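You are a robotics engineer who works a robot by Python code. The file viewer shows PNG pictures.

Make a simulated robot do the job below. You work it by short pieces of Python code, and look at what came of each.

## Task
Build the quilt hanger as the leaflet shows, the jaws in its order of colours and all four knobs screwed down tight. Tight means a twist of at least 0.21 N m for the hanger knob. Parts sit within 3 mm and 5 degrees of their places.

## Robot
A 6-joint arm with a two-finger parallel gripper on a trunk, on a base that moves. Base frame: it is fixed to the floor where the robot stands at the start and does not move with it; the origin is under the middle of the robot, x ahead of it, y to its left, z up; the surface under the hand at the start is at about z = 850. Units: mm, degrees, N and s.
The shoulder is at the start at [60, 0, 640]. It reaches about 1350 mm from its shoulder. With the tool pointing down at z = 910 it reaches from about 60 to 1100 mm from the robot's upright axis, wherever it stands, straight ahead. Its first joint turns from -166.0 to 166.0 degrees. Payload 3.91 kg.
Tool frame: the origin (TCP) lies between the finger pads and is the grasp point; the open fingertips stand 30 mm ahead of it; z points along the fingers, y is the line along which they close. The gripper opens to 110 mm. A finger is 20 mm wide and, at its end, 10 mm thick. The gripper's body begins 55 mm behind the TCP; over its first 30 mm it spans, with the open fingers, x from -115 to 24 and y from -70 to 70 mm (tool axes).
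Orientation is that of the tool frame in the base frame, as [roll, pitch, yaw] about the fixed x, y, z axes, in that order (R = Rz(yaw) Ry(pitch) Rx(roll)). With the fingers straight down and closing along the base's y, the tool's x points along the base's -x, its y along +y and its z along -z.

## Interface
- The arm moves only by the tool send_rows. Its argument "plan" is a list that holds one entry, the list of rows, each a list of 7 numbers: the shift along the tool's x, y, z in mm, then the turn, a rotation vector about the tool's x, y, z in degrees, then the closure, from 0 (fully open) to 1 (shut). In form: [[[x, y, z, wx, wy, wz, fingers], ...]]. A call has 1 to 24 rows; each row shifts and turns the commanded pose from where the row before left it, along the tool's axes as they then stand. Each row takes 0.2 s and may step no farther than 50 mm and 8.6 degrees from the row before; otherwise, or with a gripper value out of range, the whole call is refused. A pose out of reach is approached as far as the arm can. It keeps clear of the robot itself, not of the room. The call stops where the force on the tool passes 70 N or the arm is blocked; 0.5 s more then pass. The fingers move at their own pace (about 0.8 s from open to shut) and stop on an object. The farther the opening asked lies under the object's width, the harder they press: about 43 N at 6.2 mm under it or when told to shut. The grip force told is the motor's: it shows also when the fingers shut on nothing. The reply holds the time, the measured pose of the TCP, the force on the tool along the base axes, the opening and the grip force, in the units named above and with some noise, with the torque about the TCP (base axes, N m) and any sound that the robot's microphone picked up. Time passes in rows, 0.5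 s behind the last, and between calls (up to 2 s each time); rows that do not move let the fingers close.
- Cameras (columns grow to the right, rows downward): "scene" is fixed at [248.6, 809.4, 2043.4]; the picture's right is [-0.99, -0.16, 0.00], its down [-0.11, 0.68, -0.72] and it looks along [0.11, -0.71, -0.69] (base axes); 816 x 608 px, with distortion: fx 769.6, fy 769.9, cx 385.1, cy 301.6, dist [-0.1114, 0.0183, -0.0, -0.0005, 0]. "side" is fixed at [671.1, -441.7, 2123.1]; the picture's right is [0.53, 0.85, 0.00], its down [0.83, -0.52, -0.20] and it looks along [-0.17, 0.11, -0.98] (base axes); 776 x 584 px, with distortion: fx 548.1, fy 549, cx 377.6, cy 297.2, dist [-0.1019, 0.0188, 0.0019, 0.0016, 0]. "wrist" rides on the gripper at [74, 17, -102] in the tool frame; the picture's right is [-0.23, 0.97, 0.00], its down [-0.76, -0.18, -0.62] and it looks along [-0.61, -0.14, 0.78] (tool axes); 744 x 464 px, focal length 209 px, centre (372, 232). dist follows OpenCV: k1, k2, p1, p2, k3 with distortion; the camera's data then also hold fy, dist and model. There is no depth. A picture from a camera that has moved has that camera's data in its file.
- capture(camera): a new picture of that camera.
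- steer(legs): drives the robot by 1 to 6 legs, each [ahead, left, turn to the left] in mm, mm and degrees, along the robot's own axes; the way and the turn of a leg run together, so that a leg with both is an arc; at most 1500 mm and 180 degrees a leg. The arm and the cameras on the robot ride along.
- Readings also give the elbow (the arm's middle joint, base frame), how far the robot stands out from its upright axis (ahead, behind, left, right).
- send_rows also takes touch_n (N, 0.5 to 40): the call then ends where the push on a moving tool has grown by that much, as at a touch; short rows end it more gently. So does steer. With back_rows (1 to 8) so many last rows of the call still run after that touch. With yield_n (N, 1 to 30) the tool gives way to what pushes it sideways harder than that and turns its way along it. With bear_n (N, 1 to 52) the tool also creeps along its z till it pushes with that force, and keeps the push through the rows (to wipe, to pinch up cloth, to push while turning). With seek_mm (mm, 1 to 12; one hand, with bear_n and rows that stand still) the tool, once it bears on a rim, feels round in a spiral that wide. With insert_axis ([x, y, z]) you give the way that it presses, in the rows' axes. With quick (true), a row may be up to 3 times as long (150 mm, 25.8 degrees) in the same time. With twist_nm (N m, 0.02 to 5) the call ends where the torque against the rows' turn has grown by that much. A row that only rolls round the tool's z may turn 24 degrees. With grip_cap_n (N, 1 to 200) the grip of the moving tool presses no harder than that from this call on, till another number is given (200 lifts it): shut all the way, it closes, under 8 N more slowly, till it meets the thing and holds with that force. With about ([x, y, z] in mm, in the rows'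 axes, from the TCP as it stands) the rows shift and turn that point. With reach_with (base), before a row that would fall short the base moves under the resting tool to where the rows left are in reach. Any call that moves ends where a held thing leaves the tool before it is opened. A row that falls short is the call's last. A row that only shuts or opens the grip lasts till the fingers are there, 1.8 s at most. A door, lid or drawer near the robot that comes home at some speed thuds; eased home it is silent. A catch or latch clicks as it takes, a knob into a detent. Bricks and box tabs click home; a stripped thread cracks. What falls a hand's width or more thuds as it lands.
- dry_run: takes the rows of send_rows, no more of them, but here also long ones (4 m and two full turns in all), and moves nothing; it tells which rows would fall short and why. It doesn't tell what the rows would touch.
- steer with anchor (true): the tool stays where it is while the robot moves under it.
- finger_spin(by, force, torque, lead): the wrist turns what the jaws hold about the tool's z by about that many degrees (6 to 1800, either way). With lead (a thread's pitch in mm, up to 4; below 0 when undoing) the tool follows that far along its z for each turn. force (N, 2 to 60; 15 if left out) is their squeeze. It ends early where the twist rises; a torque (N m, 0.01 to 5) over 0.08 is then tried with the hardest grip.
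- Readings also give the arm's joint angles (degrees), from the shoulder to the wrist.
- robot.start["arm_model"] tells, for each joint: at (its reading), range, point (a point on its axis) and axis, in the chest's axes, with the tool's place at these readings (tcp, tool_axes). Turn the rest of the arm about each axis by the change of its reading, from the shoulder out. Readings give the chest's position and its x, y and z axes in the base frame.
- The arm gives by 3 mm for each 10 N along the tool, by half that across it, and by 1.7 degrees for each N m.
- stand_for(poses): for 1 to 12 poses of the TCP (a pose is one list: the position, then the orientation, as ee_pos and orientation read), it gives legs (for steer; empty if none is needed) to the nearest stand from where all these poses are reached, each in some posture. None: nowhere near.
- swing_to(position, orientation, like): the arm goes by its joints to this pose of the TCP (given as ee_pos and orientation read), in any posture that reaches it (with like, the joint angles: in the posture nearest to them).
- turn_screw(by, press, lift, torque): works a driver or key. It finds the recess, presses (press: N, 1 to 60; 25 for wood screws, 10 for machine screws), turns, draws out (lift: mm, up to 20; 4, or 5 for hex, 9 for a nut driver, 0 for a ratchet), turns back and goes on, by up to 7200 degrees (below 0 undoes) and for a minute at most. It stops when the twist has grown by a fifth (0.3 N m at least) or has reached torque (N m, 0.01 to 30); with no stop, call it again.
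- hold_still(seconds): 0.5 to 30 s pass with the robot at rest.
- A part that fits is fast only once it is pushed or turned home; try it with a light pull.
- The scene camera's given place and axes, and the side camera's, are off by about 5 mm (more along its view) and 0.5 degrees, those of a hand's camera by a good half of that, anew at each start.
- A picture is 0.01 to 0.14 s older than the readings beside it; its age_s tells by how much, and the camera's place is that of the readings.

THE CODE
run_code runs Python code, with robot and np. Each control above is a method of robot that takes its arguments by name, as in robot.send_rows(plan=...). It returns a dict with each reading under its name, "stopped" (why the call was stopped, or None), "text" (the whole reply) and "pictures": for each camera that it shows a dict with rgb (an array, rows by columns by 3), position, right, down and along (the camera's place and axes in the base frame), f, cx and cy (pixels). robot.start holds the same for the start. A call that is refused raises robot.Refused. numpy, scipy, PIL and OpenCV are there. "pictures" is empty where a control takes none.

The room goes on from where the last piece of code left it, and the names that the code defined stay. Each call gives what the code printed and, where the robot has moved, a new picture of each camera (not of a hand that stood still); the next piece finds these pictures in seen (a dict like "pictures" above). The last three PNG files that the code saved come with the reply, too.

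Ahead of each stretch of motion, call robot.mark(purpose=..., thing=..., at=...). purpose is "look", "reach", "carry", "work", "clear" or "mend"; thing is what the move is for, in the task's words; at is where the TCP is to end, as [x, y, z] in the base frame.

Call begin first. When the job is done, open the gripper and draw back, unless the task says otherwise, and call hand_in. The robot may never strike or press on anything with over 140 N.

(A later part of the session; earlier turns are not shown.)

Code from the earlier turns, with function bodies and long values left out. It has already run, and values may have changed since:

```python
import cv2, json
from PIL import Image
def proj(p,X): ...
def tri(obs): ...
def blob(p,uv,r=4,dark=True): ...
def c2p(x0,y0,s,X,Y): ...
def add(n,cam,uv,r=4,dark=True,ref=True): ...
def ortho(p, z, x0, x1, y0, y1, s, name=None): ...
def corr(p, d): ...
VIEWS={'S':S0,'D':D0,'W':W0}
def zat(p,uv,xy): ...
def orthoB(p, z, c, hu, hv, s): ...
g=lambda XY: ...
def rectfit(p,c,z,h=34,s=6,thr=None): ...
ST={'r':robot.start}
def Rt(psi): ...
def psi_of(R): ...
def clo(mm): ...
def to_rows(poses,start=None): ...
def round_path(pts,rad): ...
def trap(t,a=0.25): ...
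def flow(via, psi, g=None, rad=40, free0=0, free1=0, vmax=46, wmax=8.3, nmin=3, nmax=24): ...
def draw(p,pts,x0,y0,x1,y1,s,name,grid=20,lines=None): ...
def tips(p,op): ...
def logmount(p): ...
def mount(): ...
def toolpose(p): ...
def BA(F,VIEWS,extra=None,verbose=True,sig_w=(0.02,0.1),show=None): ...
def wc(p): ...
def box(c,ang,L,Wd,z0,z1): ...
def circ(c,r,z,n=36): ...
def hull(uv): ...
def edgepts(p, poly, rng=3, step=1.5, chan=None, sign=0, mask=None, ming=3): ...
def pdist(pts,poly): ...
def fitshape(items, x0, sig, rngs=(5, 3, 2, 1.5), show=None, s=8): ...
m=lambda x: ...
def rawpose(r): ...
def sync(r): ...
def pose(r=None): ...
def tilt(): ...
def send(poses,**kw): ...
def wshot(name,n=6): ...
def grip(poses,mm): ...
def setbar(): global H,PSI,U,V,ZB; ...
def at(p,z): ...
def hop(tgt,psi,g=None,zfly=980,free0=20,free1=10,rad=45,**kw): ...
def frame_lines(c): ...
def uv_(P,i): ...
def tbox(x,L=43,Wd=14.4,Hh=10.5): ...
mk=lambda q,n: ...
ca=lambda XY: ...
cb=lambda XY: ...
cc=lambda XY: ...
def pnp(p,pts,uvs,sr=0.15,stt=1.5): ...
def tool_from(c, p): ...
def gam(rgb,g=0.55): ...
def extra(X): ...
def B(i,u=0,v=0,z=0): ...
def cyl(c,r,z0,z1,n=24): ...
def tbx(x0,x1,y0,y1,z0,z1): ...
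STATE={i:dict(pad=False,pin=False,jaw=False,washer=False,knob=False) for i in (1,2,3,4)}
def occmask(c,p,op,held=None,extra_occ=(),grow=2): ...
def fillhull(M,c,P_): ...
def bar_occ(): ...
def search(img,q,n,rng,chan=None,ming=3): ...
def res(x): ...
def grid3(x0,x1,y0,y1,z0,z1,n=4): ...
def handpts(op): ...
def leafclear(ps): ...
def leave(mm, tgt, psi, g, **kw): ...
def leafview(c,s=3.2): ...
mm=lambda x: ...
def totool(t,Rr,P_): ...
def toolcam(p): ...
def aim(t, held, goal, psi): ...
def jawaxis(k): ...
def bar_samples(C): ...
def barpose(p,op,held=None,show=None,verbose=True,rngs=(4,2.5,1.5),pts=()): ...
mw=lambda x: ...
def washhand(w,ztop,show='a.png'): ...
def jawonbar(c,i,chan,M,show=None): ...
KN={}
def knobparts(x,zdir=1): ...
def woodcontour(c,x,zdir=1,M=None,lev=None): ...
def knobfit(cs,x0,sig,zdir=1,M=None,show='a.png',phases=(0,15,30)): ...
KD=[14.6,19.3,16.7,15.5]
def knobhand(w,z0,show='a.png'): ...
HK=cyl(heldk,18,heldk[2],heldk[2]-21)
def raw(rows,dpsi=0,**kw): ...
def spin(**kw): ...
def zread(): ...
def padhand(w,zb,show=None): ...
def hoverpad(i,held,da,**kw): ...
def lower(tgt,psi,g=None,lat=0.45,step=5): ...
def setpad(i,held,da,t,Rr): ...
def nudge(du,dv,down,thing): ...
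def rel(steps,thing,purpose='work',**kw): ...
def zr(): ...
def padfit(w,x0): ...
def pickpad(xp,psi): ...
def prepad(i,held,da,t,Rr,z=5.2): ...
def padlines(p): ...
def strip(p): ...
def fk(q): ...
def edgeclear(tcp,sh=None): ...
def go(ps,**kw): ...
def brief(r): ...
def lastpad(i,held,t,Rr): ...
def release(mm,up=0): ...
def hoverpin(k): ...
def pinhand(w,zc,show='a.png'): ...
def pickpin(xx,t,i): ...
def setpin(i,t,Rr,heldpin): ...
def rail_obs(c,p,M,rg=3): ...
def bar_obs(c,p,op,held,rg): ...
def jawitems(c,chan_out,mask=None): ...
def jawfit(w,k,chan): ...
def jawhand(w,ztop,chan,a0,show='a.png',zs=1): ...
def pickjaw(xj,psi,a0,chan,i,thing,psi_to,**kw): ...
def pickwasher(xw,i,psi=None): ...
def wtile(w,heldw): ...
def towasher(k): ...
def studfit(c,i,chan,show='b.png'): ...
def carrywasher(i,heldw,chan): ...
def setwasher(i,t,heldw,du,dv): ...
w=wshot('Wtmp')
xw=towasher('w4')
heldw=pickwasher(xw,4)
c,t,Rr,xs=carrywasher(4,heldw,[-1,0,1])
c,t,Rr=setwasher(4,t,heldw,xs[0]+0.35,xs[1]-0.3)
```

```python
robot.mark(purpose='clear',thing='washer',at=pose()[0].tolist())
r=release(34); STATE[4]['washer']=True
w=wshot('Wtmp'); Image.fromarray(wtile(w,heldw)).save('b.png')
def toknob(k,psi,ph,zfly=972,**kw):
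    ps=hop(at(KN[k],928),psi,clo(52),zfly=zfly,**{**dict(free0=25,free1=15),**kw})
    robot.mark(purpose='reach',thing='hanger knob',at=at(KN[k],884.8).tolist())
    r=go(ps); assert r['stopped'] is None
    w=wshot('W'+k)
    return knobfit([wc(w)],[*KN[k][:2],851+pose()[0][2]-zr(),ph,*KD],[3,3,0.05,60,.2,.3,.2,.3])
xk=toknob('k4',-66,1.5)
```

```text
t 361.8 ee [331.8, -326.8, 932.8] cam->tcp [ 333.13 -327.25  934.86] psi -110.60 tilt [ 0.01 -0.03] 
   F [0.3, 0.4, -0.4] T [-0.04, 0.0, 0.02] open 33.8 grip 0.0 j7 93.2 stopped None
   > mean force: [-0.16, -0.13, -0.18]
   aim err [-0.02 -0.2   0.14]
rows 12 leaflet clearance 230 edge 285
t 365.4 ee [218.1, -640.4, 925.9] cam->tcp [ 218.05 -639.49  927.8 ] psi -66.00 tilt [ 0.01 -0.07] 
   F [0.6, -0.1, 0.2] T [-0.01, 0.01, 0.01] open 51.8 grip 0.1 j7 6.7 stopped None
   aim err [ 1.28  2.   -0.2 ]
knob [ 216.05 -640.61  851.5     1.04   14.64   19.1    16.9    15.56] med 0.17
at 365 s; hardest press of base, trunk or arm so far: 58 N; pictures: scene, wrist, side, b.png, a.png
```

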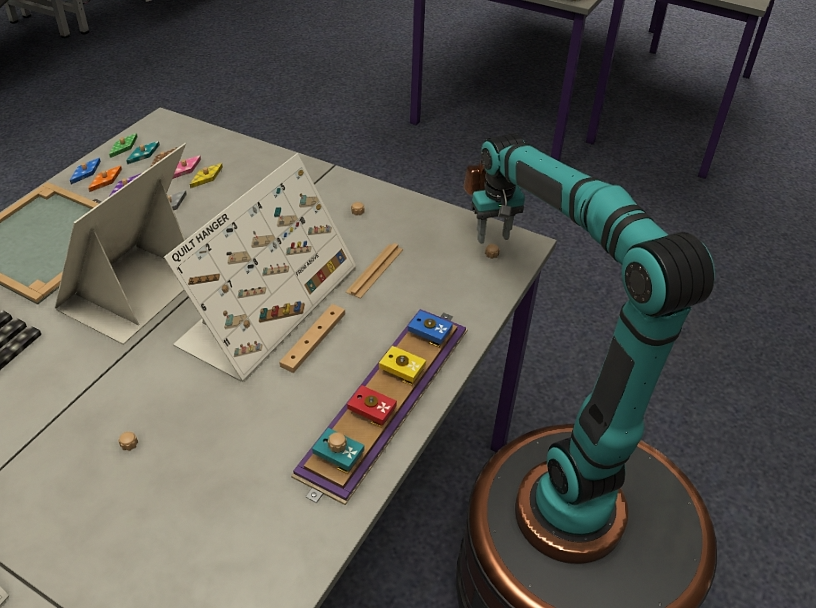

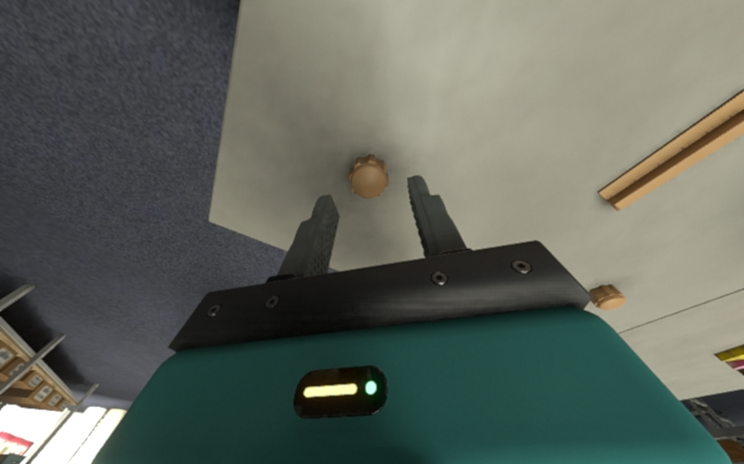

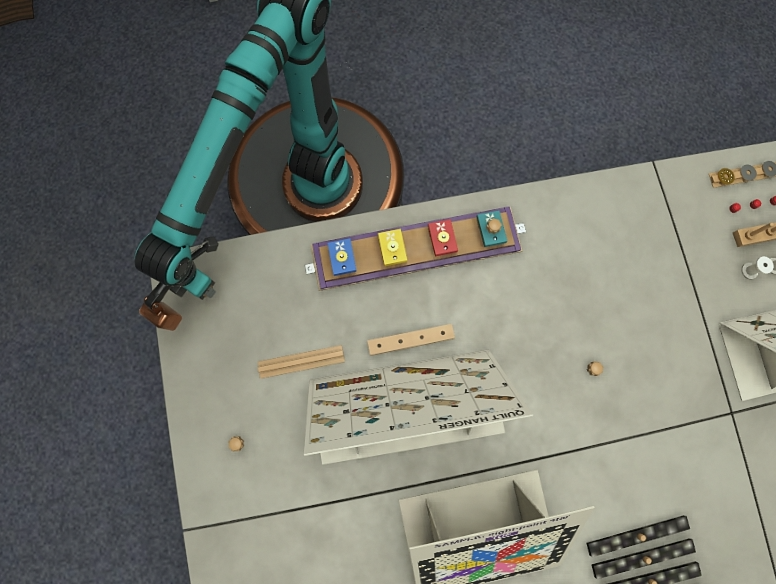

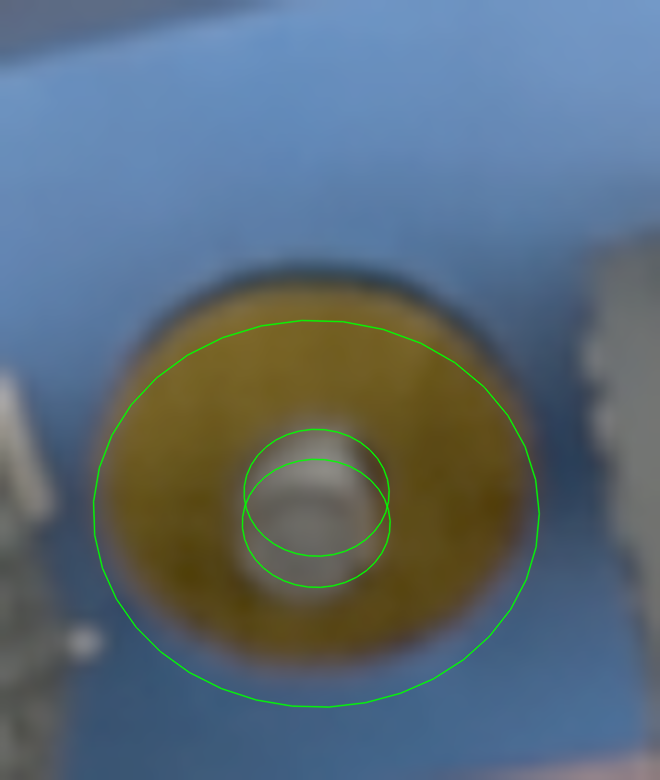

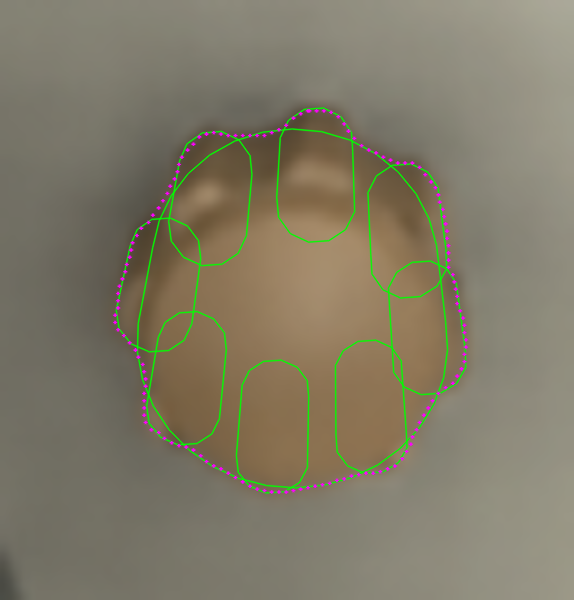

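```python
def pickknob(xk,i):
    psi=xk[3]+22.5-90; psi+=45*np.round((ST['psi']-psi)/45)
    tgt=at(xk[:2],pose()[0][2]+884.8-zr())
    ps=lower(tgt,psi,clo(44),step=9)
    robot.mark(purpose='reach',thing='hanger knob',at=tgt.tolist())
    r=go(grip(ps+[ps[-1]],26)); assert 30<r['opening']<34 and r['stopped'] is None
    w=wshot('Wkh%d'%i); z0=0.5*(zr()+884.8)-851; print('z0',z0)
    xh=knobhand(w,z0); return np.array([xh[0],xh[1],z0])
def carryknob(i,heldk,psi,zfly=985,**kw):
    e=np.array([np.cos(np.radians(psi)),np.sin(np.radians(psi)),0])
    tgt=B(i,-26,0,56)+15*e-Rt(psi)@heldk
    ps=hop(tgt,psi,zfly=zfly,**{**dict(free0=20,free1=5,rad=40),**kw})
    robot.mark(purpose='carry',thing='hanger knob',at=(B(i,-26,0,36.7)-Rt(psi)@heldk).tolist())
    r=go(ps); assert r['stopped'] is None
    w=wshot('Wks%d'%i)
    c,t,Rr=barpose(w,31.6,HK,show='b.png',verbose=2); print(uv_(t+Rr@heldk,i))
    Image.fromarray(cv2.resize(gam(w['rgb'][120:240,305:440],0.7),None,fx=8,fy=8,interpolation=cv2.INTER_CUBIC)).save('c.png')
    return w,c,t,Rr
heldk=pickknob(xk,4); print(heldk)
w,c,t,Rr=carryknob(4,heldk,PSI-25)
```

```text
rows 7 leaflet clearance 266 edge 283
t 367.6 ee [215.9, -640.4, 883.6] cam->tcp [ 214.11 -641.04  885.98] psi -66.43 tilt [ 0.09 -0.01] 
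   F [0.4, 0.3, 0.5] T [-0.02, 0.0, 0.04] open 31.3 grip 42.4 j7 6.9 stopped None
   > mean force: [0.01, -0.06, 0.39]
   aim err [-1.94 -0.43  0.68]
z0 34.0209645632051
knob [-0.41  0.08 34.02 22.24 14.63 19.3  16.91 15.48] med 0.18
[-0.41  0.08 34.02]
rows 13 leaflet clearance 190 edge 283
t 371.5 ee [340.7, -336.0, 962.1] cam->tcp [ 341.05 -335.02  962.84] psi -45.46 tilt [-0.05  0.18] 
   F [-0.6, -0.2, 0.7] T [-0.01, -0.01, 0.04] open 31.6 grip 42.0 j7 27.0 stopped None
   aim err [-0.17  1.4  -2.31]
barpose tcp [ 340.55 -335.64  963.85] vs reading [-0.5  -0.63  1.01] psi -45.44 tilt [-0.07  0.18] n 68 med 0.10
     near:0.1 far:0.1 end2:0.0 []
[-13.4  -5.9  54.7]
at 371 s; hardest press of base, trunk or arm so far: 58 N; pictures: scene, wrist, side, a.png, b.png, c.png
```

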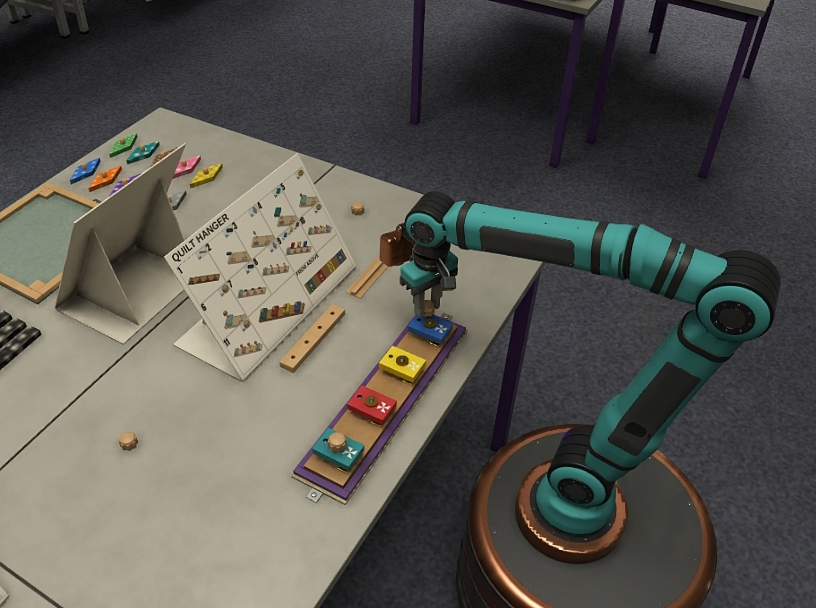

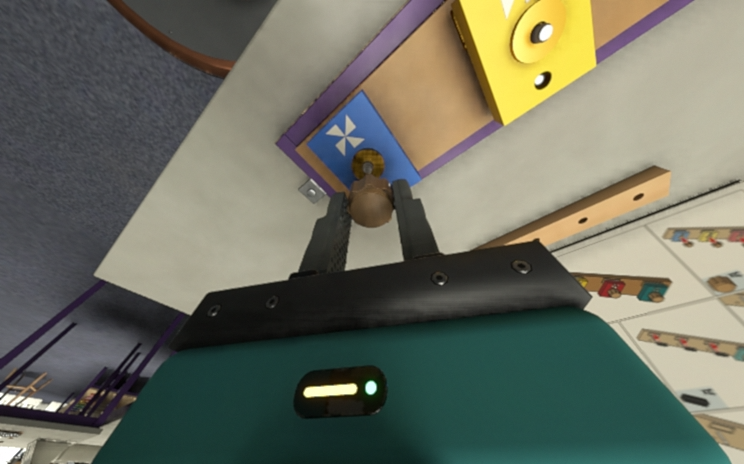

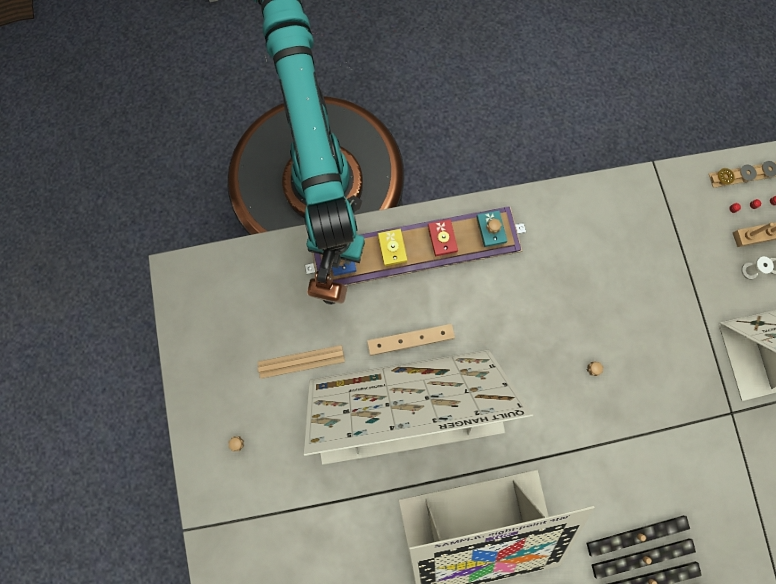

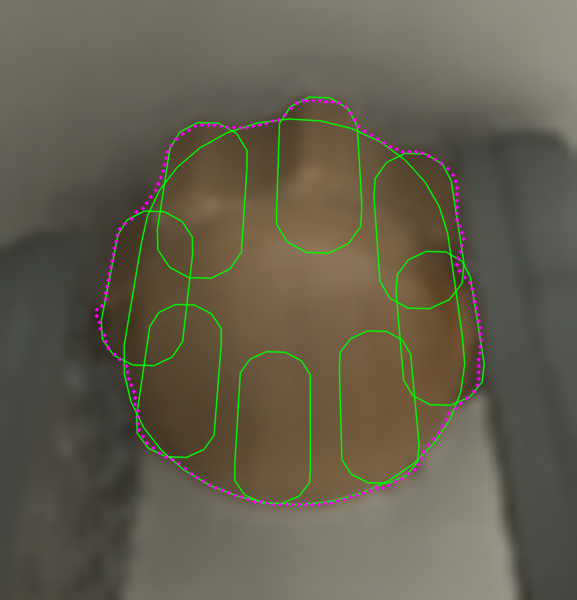

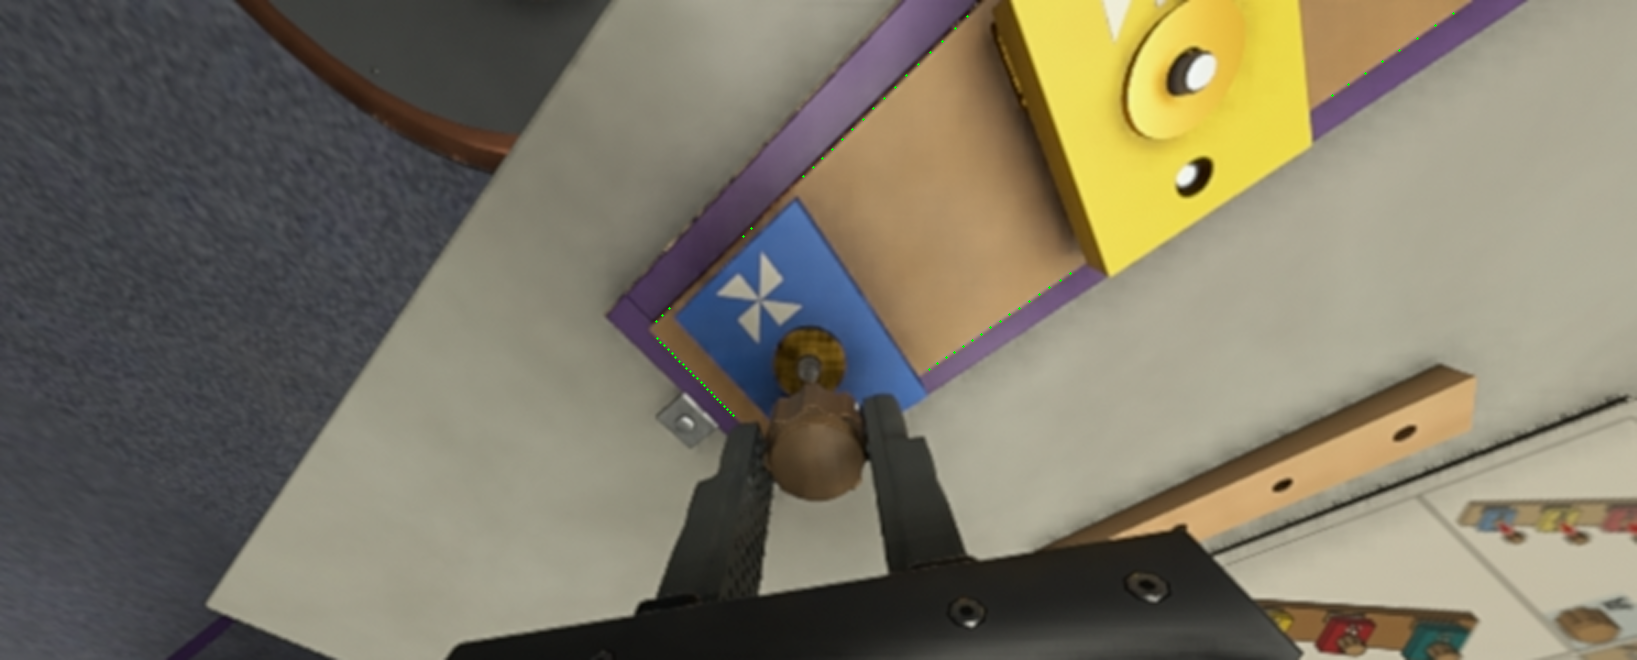

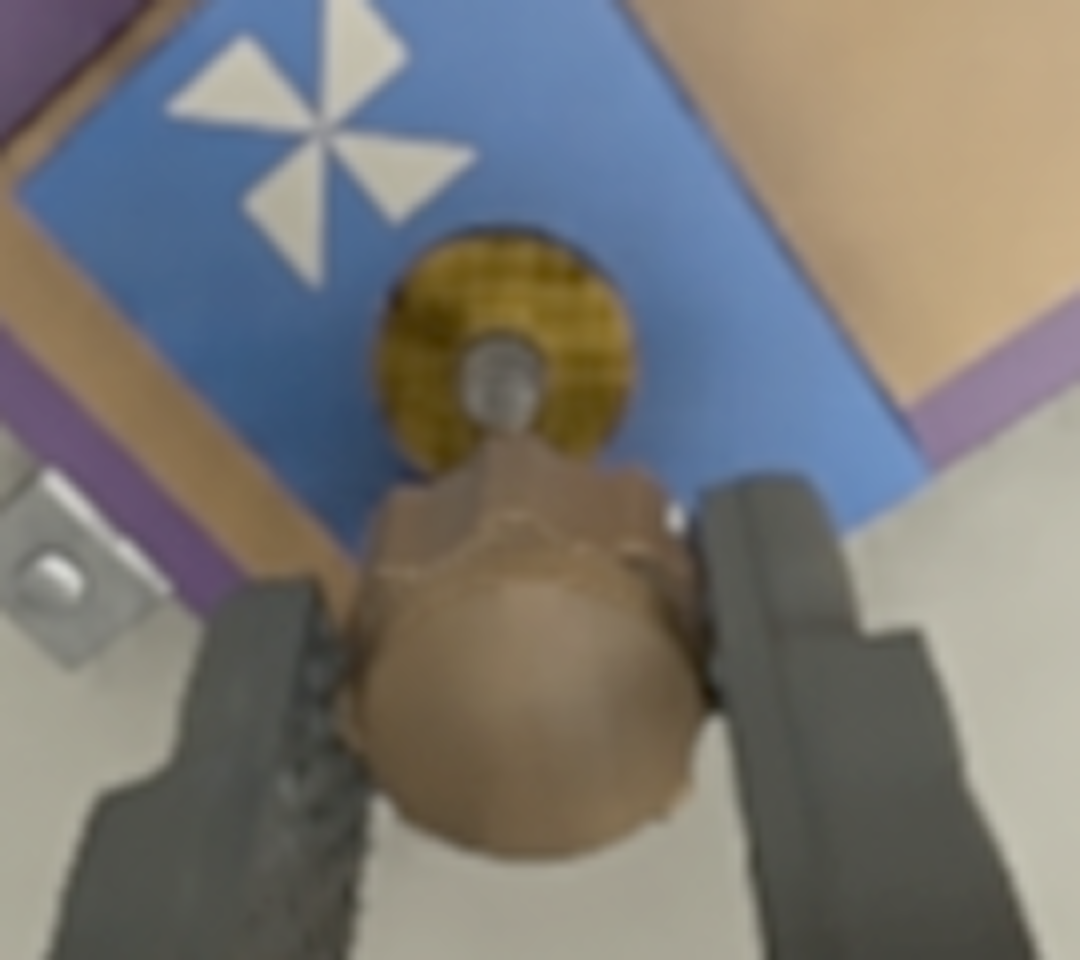

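```python
def overlay(c,w,i,name,du=0,dv=0,half=30,sc=12):
    q=proj(c,B(i,-26,0,32))[0]; x0,y0=int(q[0]-half),max(0,int(q[1]-half))
    sub=gam(np.ascontiguousarray(w['rgb'][y0:y0+2*half,x0:x0+2*half]),0.7); im=cv2.resize(sub,None,fx=sc,fy=sc,interpolation=cv2.INTER_CUBIC)
    T=lambda uv:(((np.atleast_2d(uv)-[x0,y0]+0.5)*sc-0.5)*16).round().astype(np.int32)
    for R_,z,col in [(12.95,28.5,(255,0,0)),(12.95,31.8,(0,255,0)),(4.3,31.8,(0,255,0)),(3.3,38.3,(0,0,255))]:
        cv2.polylines(im,[T(proj(c,circ(B(i,-26+du,dv)[:2],R_,ZB+z)))],True,col,1,cv2.LINE_AA,4)
    return im
a=overlay(c,w,4,''); b=overlay(c,w,3,'',half=45,sc=8)
Image.fromarray(np.hstack([a,b])).save('a.png')
def studfit2(c,i,hk,show='b.png',chan=[0.5,0.5,-1]):
    m=lambda x:np.vstack([circ(B(i,-26+x[0],x[1])[:2],3.1,ZB+38.3),circ(B(i,-26+x[0],x[1])[:2],3.9,ZB+36.5),circ(B(i,-26+x[0]+x[2],x[1]+x[3])[:2],4.3,ZB+31.8)])
    return fitshape([(c,m,dict(chan=chan,sign=1,ming=1.5,mask=lambda q,n:n[1]<hk))],[0,0,0,0],[2,2,0.2,0.2],rngs=(2.5,2,1.5),show=show)
xs=studfit2(c,4,0.8)
```

```text
fit [ 0.35 -0.16 -0.    0.06] n 21 med|r| 0.12 inl 1.00
at 371 s; hardest press of base, trunk or arm so far: 58 N; pictures: a.png, b.png
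```

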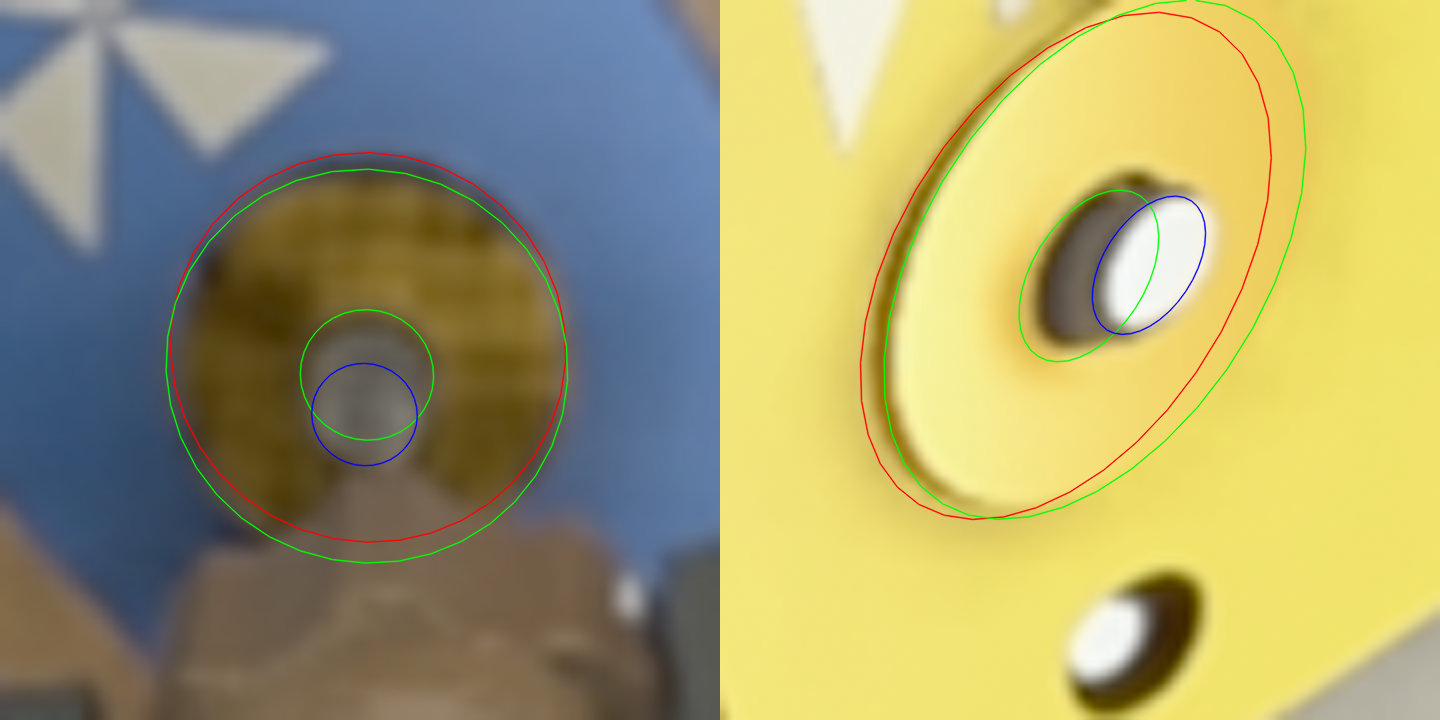

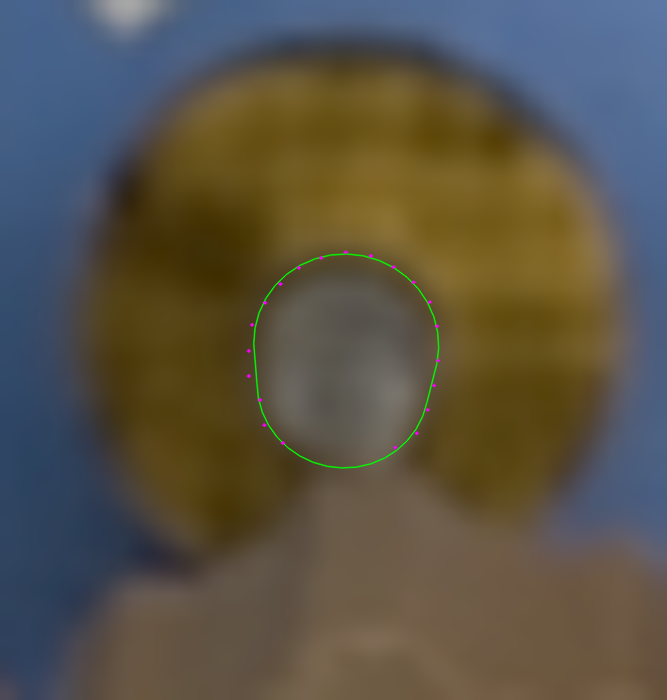

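```python
def setknob(i,t,heldk,du,dv):
    psi=ST['psi']
    tgt=aim(t,heldk,B(i,-26+du,dv,32),psi)
    ps=lower(tgt,psi,lat=0.5,step=2.1)
    robot.mark(purpose='carry',thing='hanger knob',at=(tgt+[0,0,4.7]).tolist())
    r=go(ps,touch_n=4)
    w=wshot('Wtmp'); c,t,Rr=barpose(w,31.6,HK,verbose=2); print(uv_(t+Rr@heldk,i))
    return w,c,t,Rr
w,c,t,Rr=setknob(4,t,heldk,0.15,-0.1)
```

```text
rows 11 leaflet clearance 189 edge 319
t 374.0 ee [332.2, -327.7, 944.8] cam->tcp [ 331.71 -327.18  946.05] psi -45.40 tilt [0.01 0.07] 
   F [-0.1, 1.0, -0.1] T [0.02, -0.05, -0.01] open 31.3 grip 42.2 j7 27.9 stopped stopped in row 10: the force on the tool changed by as much as was asked; the commanded pose now lies on the row's line, as far along as the tool got
   > stopped in row 10: the force on the tool changed by as much as was asked; the commanded pose now lies on the row's line, as far along as the tool got
   aim err [ 0.38 -1.96  5.91]
barpose tcp [ 331.04 -325.84  946.45] vs reading [-0.66  1.33  0.4 ] psi -45.40 tilt [0.03 0.07] n 80 med 0.07
     near:0.0 far:0.0 end2:-0.1 []
[-25.7  -0.   37.3]
at 374 s; hardest press of base, trunk or arm so far: 58 N; pictures: scene, wrist, side
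```

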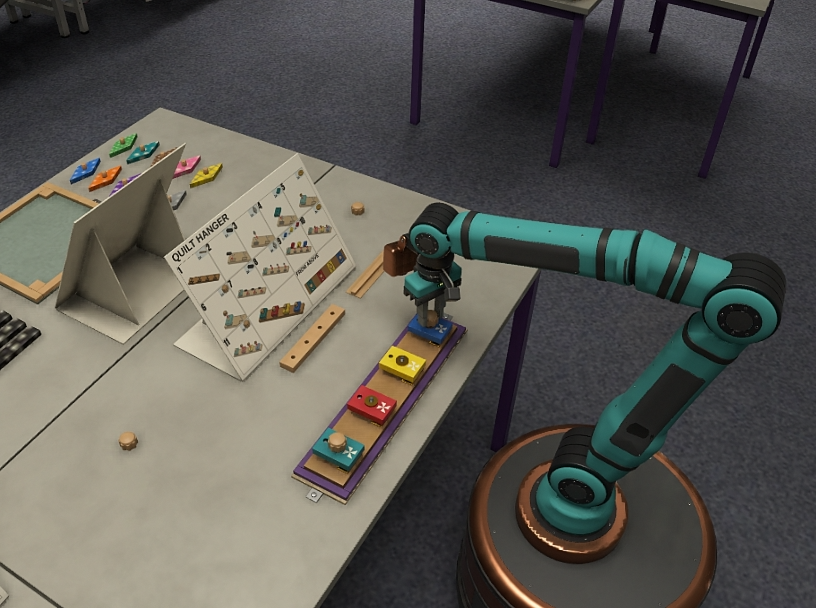

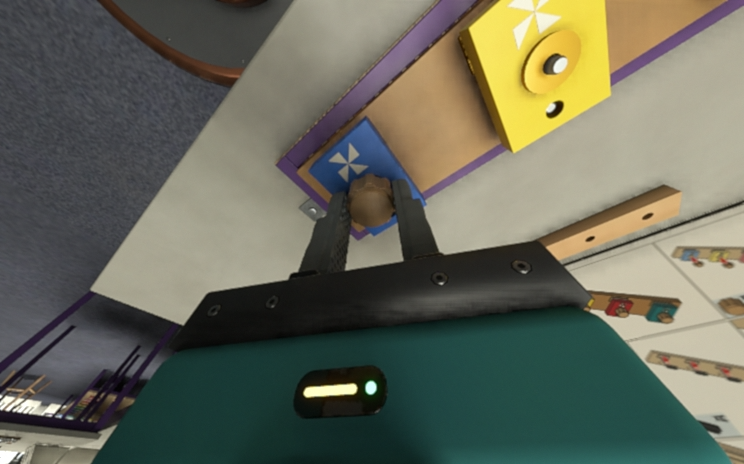

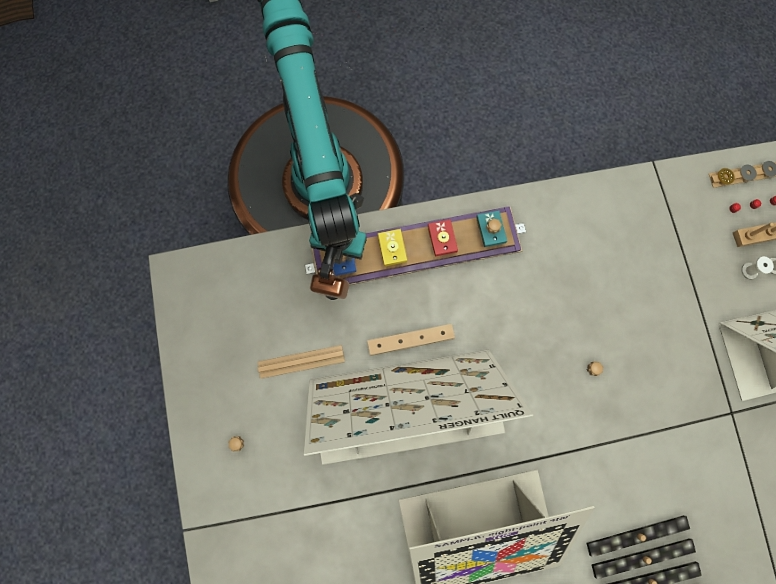

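```python
def startthread(i,heldk,n=9,d=15):
    G=ST['g']
    robot.mark(purpose='work',thing='hanger knob',at=pose()[0].tolist())
    r=raw([[0,0,0,0,0,d,G] for _ in range(n)],dpsi=-n*d,bear_n=5,twist_nm=0.15)
    print(r['text'][:600])
    w=wshot('Wtmp'); c,t,Rr=barpose(w,31.6,HK,verbose=2); print(uv_(t+Rr@heldk,i))
    return w,c,t,Rr
w,c,t,Rr=startthread(4,heldk)
```

```text
t 376.4 ee [332.7, -327.9, 944.3] cam->tcp [ 332.05 -326.49  945.28] psi -180.59 tilt [0.05 0.2 ] 
   F [-0.4, 0.3, 5.4] T [0.02, 0.02, 0.09] open 31.3 grip 41.1 j7 163.0 stopped None
t: 376.4
ee_pos: [332.7, -327.9, 944.3]
orientation: [-179.9, 0.2, -0.7]
contact_force: [-0.4, 0.3, 5.4]
ft_torque: [0.02, 0.02, 0.09]
opening: 31.3
grip_force: 41.1
joint angles: [17.6, -19.6, 0.0, 121.1, 0.0, 78.6, 163.0]
elbow: [-188.3, -163.8, 1211.7]
joints allow a turn about the tool's z of: [10.0, -330.0]
robot x, y, heading: [-103.2, -209.1, 0.2]
stands out: [533.0, 305.0, 305.0, 305.0]
chest position: [-39.4, -209.7, 638.8]
chest axes: [[1.0, 0.0009, -0.0011], [-0.0009, 1.0, 0.0], [0.0011, 0.0, 1.0]]
hardest press of base, trunk or arm so far: 58 N
stops so far: 1
barpose tcp [ 331.11 -325.56  946.02] vs reading [-0.94  0.92  0.74] psi 179.42 tilt [0.07 0.21] n 113 med 0.07
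     near:0.0 far:0.0 end2:-0.0 []
[-26.6   0.2  36.9]
at 376 s; hardest press of base, trunk or arm so far: 58 N; pictures: scene, wrist, side
```

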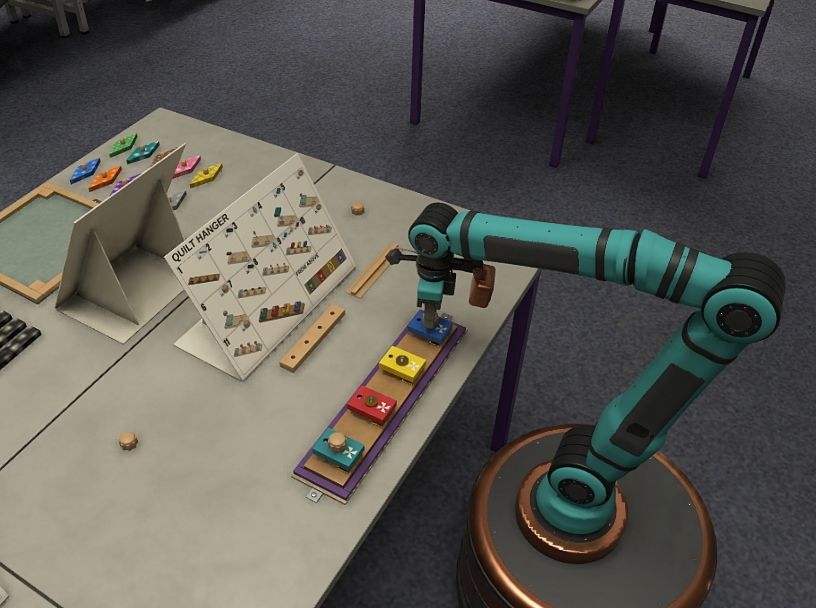

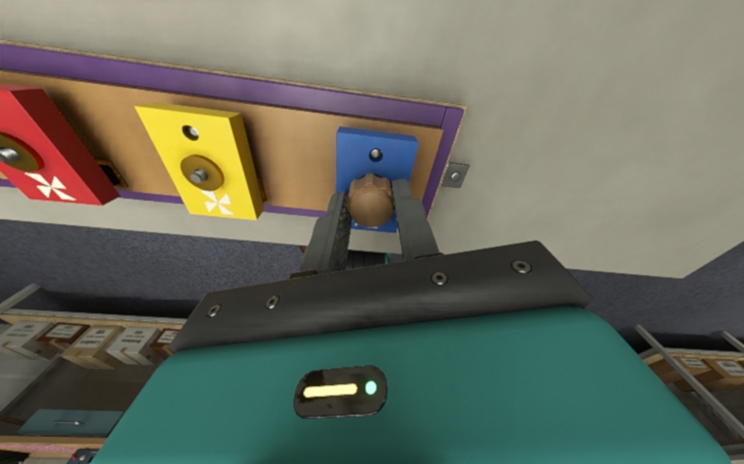

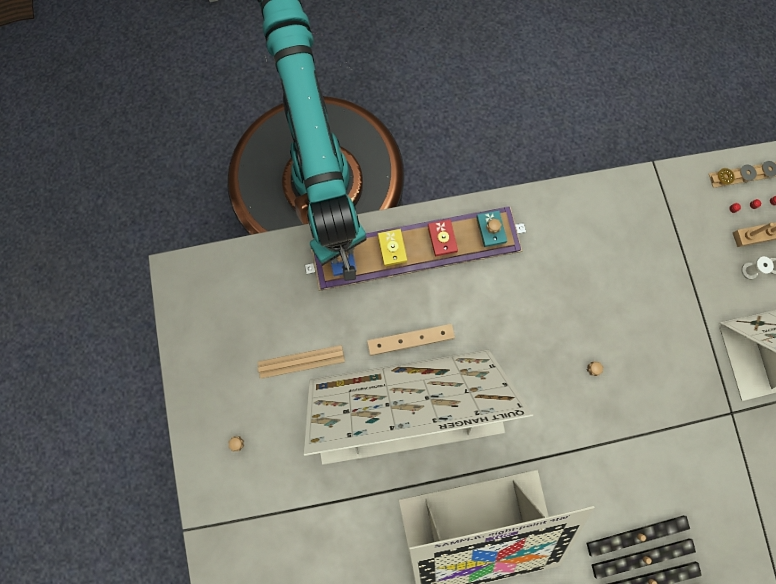

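```python
def pulltest(d=2.8):
    G=ST['g']; robot.mark(purpose='work',thing='hanger knob',at=(pose()[0]+[0,0,1]).tolist())
    return raw([[0,0,-d/2,0,0,0,G],[0,0,-d/2,0,0,0,G],[0,0,0,0,0,0,G],[0,0,0,0,0,0,G]])
r=pulltest()
w=wshot('Wtmp'); c,t,Rr=barpose(w,31.6,HK,verbose=2); print(uv_(t+Rr@heldk,4))
```

```text
t 377.2 ee [332.7, -327.9, 944.3] cam->tcp [ 332.11 -326.55  945.3 ] psi -180.52 tilt [0.07 0.22] 
   F [-0.2, 1.1, -2.4] T [0.04, -0.04, -0.03] open 31.3 grip 41.9 j7 162.9 stopped None
   > mean force: [-0.77, 1.4, -2.79]
barpose tcp [ 331.16 -325.6   946.05] vs reading [-0.95  0.95  0.75] psi 179.46 tilt [0.1  0.23] n 113 med 0.07
     near:0.0 far:0.0 end2:-0.0 []
[-26.5   0.1  36.9]
at 377 s; hardest press of base, trunk or arm so far: 58 N; pictures: scene, wrist, side
```

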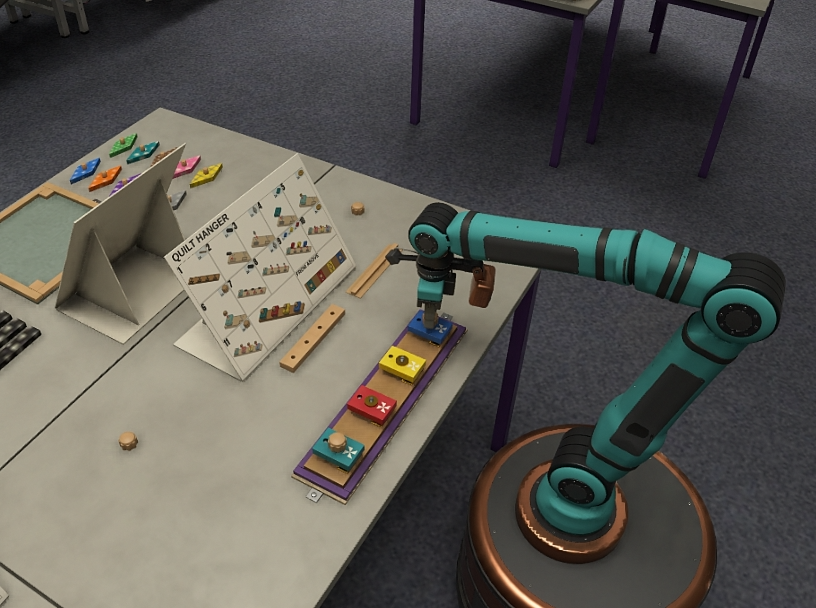

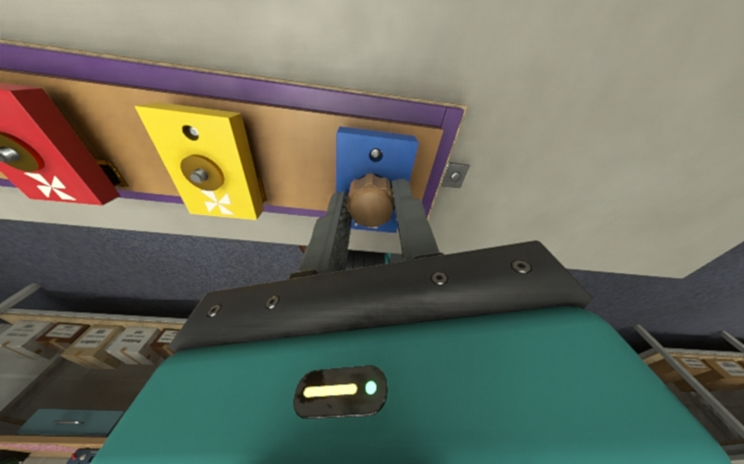

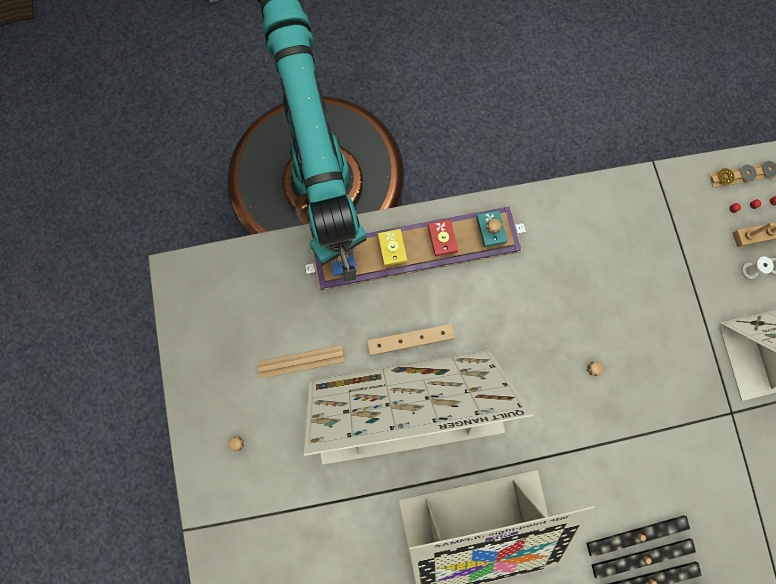

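```python
robot.mark(purpose='work',thing='hanger knob',at=(pose()[0]-[0,0,5]).tolist())
r=spin(by=1800,force=15,torque=0.32,lead=1.25)
print(r['text'])
```

```text
t 436.3 ee [332.7, -327.5, 942.4] cam->tcp [ 331.47 -327.63  942.82] psi -171.23 tilt [ 0.41 -0.25] 
   F [-1.0, 0.1, -0.8] T [0.02, 0.02, 0.0] open 49.8 grip 0.0 j7 153.2 stopped None
   > mean force: [-0.55, 0.37, 0.09]
   > fingers rolled: 890.0
   > strokes: 6
t: 436.3
ee_pos: [332.7, -327.5, 942.4]
orientation: [-179.7, -0.3, 8.7]
contact_force: [-1.0, 0.1, -0.8]
mean force: [-0.55, 0.37, 0.09]
ft_torque: [0.02, 0.02, 0.0]
opening: 49.8
grip_force: 0.0
joint angles: [17.9, -19.7, 0.0, 121.4, 0.5, 78.2, 153.2]
elbow: [-190.9, -160.4, 1210.8]
robot x, y, heading: [-103.1, -209.1, 0.2]
stands out: [533.0, 305.0, 305.0, 305.0]
chest position: [-39.2, -209.8, 638.8]
chest axes: [[1.0, 0.0009, -0.0013], [-0.0009, 1.0, 0.0001], [0.0013, -0.0001, 1.0]]
hardest press of base, trunk or arm so far: 58 N
stops so far: 1
fingers rolled: 890.0
strokes: 6
at 436 s; hardest press of base, trunk or arm so far: 58 N; pictures: scene, wrist, side
```

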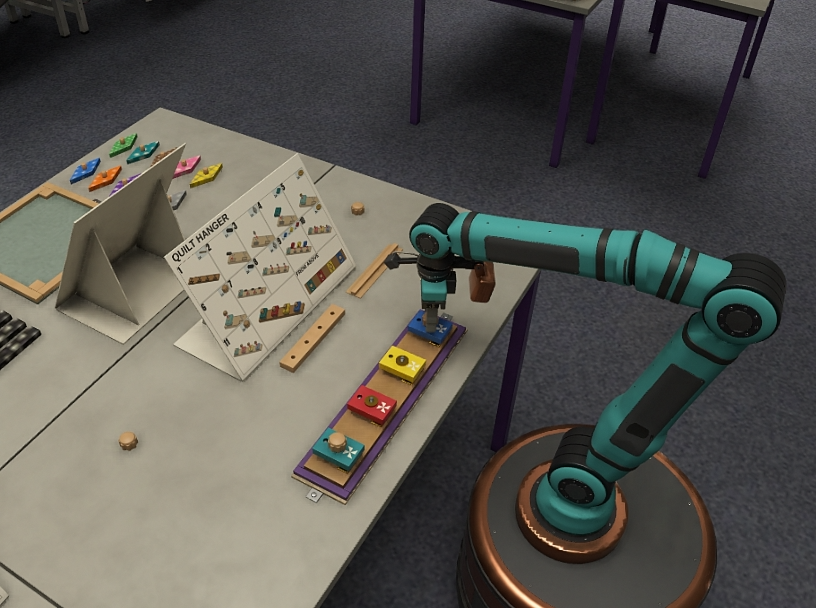

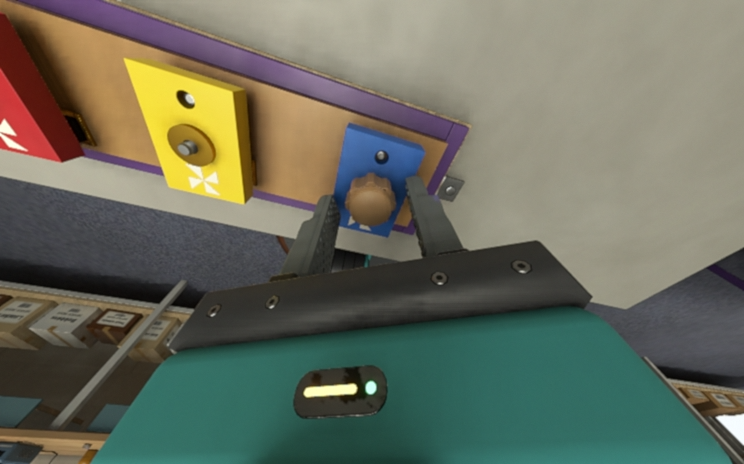

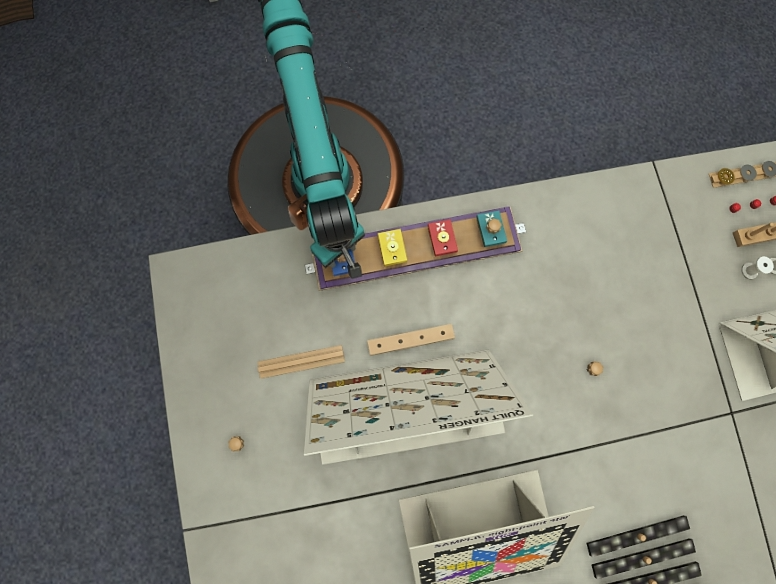

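```python
robot.mark(purpose='work',thing='hanger knob',at=(pose()[0]-[0,0,2]).tolist())
r=spin(by=1800,force=15,torque=0.32,lead=1.25)
print(r['text'])
```

```text
t 492.4 ee [330.6, -328.2, 941.4] cam->tcp [ 331.33 -327.78  941.61] psi -31.64 tilt [0.38 0.04] 
   F [-0.5, 0.5, 0.4] T [-0.01, -0.01, 0.0] open 49.0 grip 0.1 j7 13.7 stopped the twist at the wrist rose to the torque asked for
   > mean force: [-0.02, 0.54, -0.19]
   > fingers rolled: 574.0
   > strokes: 6
   > stopped: the twist at the wrist rose to the torque asked for
t: 492.4
ee_pos: [330.6, -328.2, 941.4]
orientation: [179.7, -0.2, 148.3]
contact_force: [-0.5, 0.5, 0.4]
mean force: [-0.02, 0.54, -0.19]
ft_torque: [-0.01, -0.01, 0.0]
opening: 49.0
grip_force: 0.1
joint angles: [17.9, -19.6, 0.0, 121.4, 0.4, 78.4, 13.7]
elbow: [-187.9, -159.8, 1216.7]
robot x, y, heading: [-103.2, -209.1, 0.2]
stands out: [555.0, 305.0, 305.0, 305.0]
chest position: [-39.2, -209.8, 638.8]
chest axes: [[1.0, 0.0009, -0.0013], [-0.0009, 1.0, 0.0001], [0.0013, -0.0001, 1.0]]
hardest press of base, trunk or arm so far: 58 N
stops so far: 1
fingers rolled: 574.0
strokes: 6
stopped: the twist at the wrist rose to the torque asked for
at 492 s; hardest press of base, trunk or arm so far: 58 N; pictures: scene, wrist, side
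```

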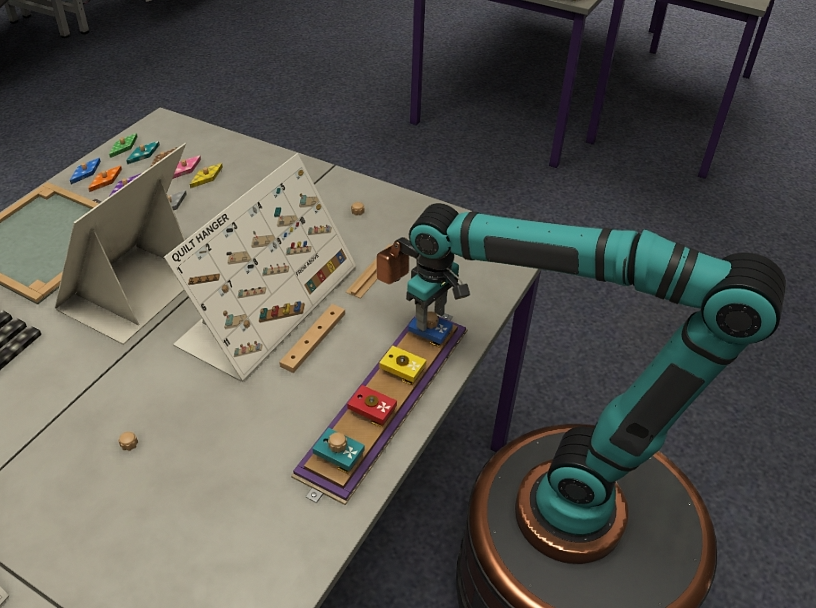

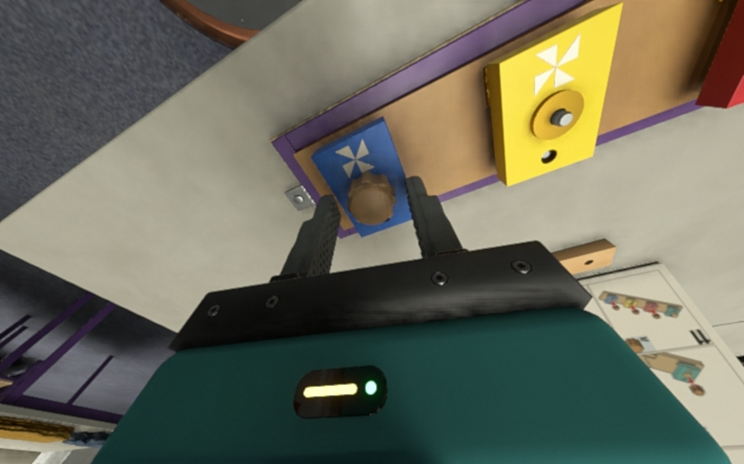

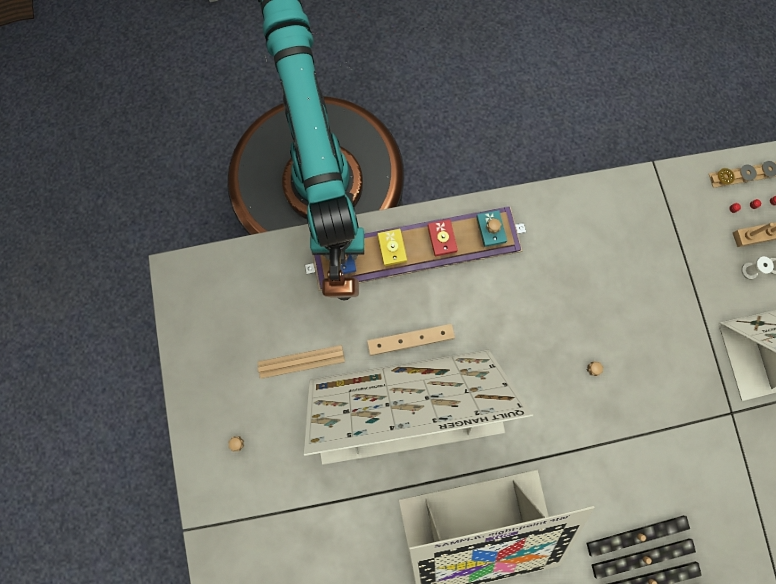

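```python
STATE[4]['knob']=True
w=wshot('Wk4done'); c,t,Rr=barpose(w,49,None,verbose=2)
s=B(4,-26,0)
xk=knobfit([c],[s[0],s[1],ZB+32,0,*KD],[.2,.2,3,60,.1,.1,.1,.1]); print(uv_(xk[:3],4))
# phase of k3 from earlier wrist views
for nm in ['Ww4','Wwh4']:
    try:
        x=knobfit([wc(VIEWS[nm])],[*KN['k3'][:2],851,0,*KD],[3,3,0.05,60,.2,.3,.2,.3],show='b.png' if nm=='Ww4' else 'c.png')
    except Exception as e: print(nm,e)
for psi in [-110,-90,-66,-45]:
    ps=hop(at(KN['k3'],928),psi,clo(52),zfly=985,free0=25,free1=15); print(psi,len(ps),leafclear(ps),leafclear([(at(KN['k3'],884),Rt(psi),clo(44))]))
```

```text
barpose tcp [ 331.6  -326.85  942.73] vs reading [0.27 0.93 1.12] psi -31.65 tilt [0.41 0.  ] n 88 med 0.08
     near:0.0 far:0.1 end2:-0.1 []
knob [ 330.71 -325.57  906.07   12.76   14.55   21.12   17.17   15.56] med 0.59
[-26.5   0.2  31. ]
knob [ 567.12 -753.08  851.     -4.12   14.38   19.76   16.5    15.42] med 0.24
knob [ 568.09 -751.51  851.     38.86   13.61   21.31   14.55   15.68] med 0.64
-110 15 45.41409455092635 83.75281177828803
-90 15 53.24215984563738 73.60366512069731
-66 15 54.90538462020747 78.28420225550215
-45 15 47.37367275164515 101.25378681563787
at 492 s; hardest press of base, trunk or arm so far: 58 N; pictures: a.png, b.png, c.png
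```

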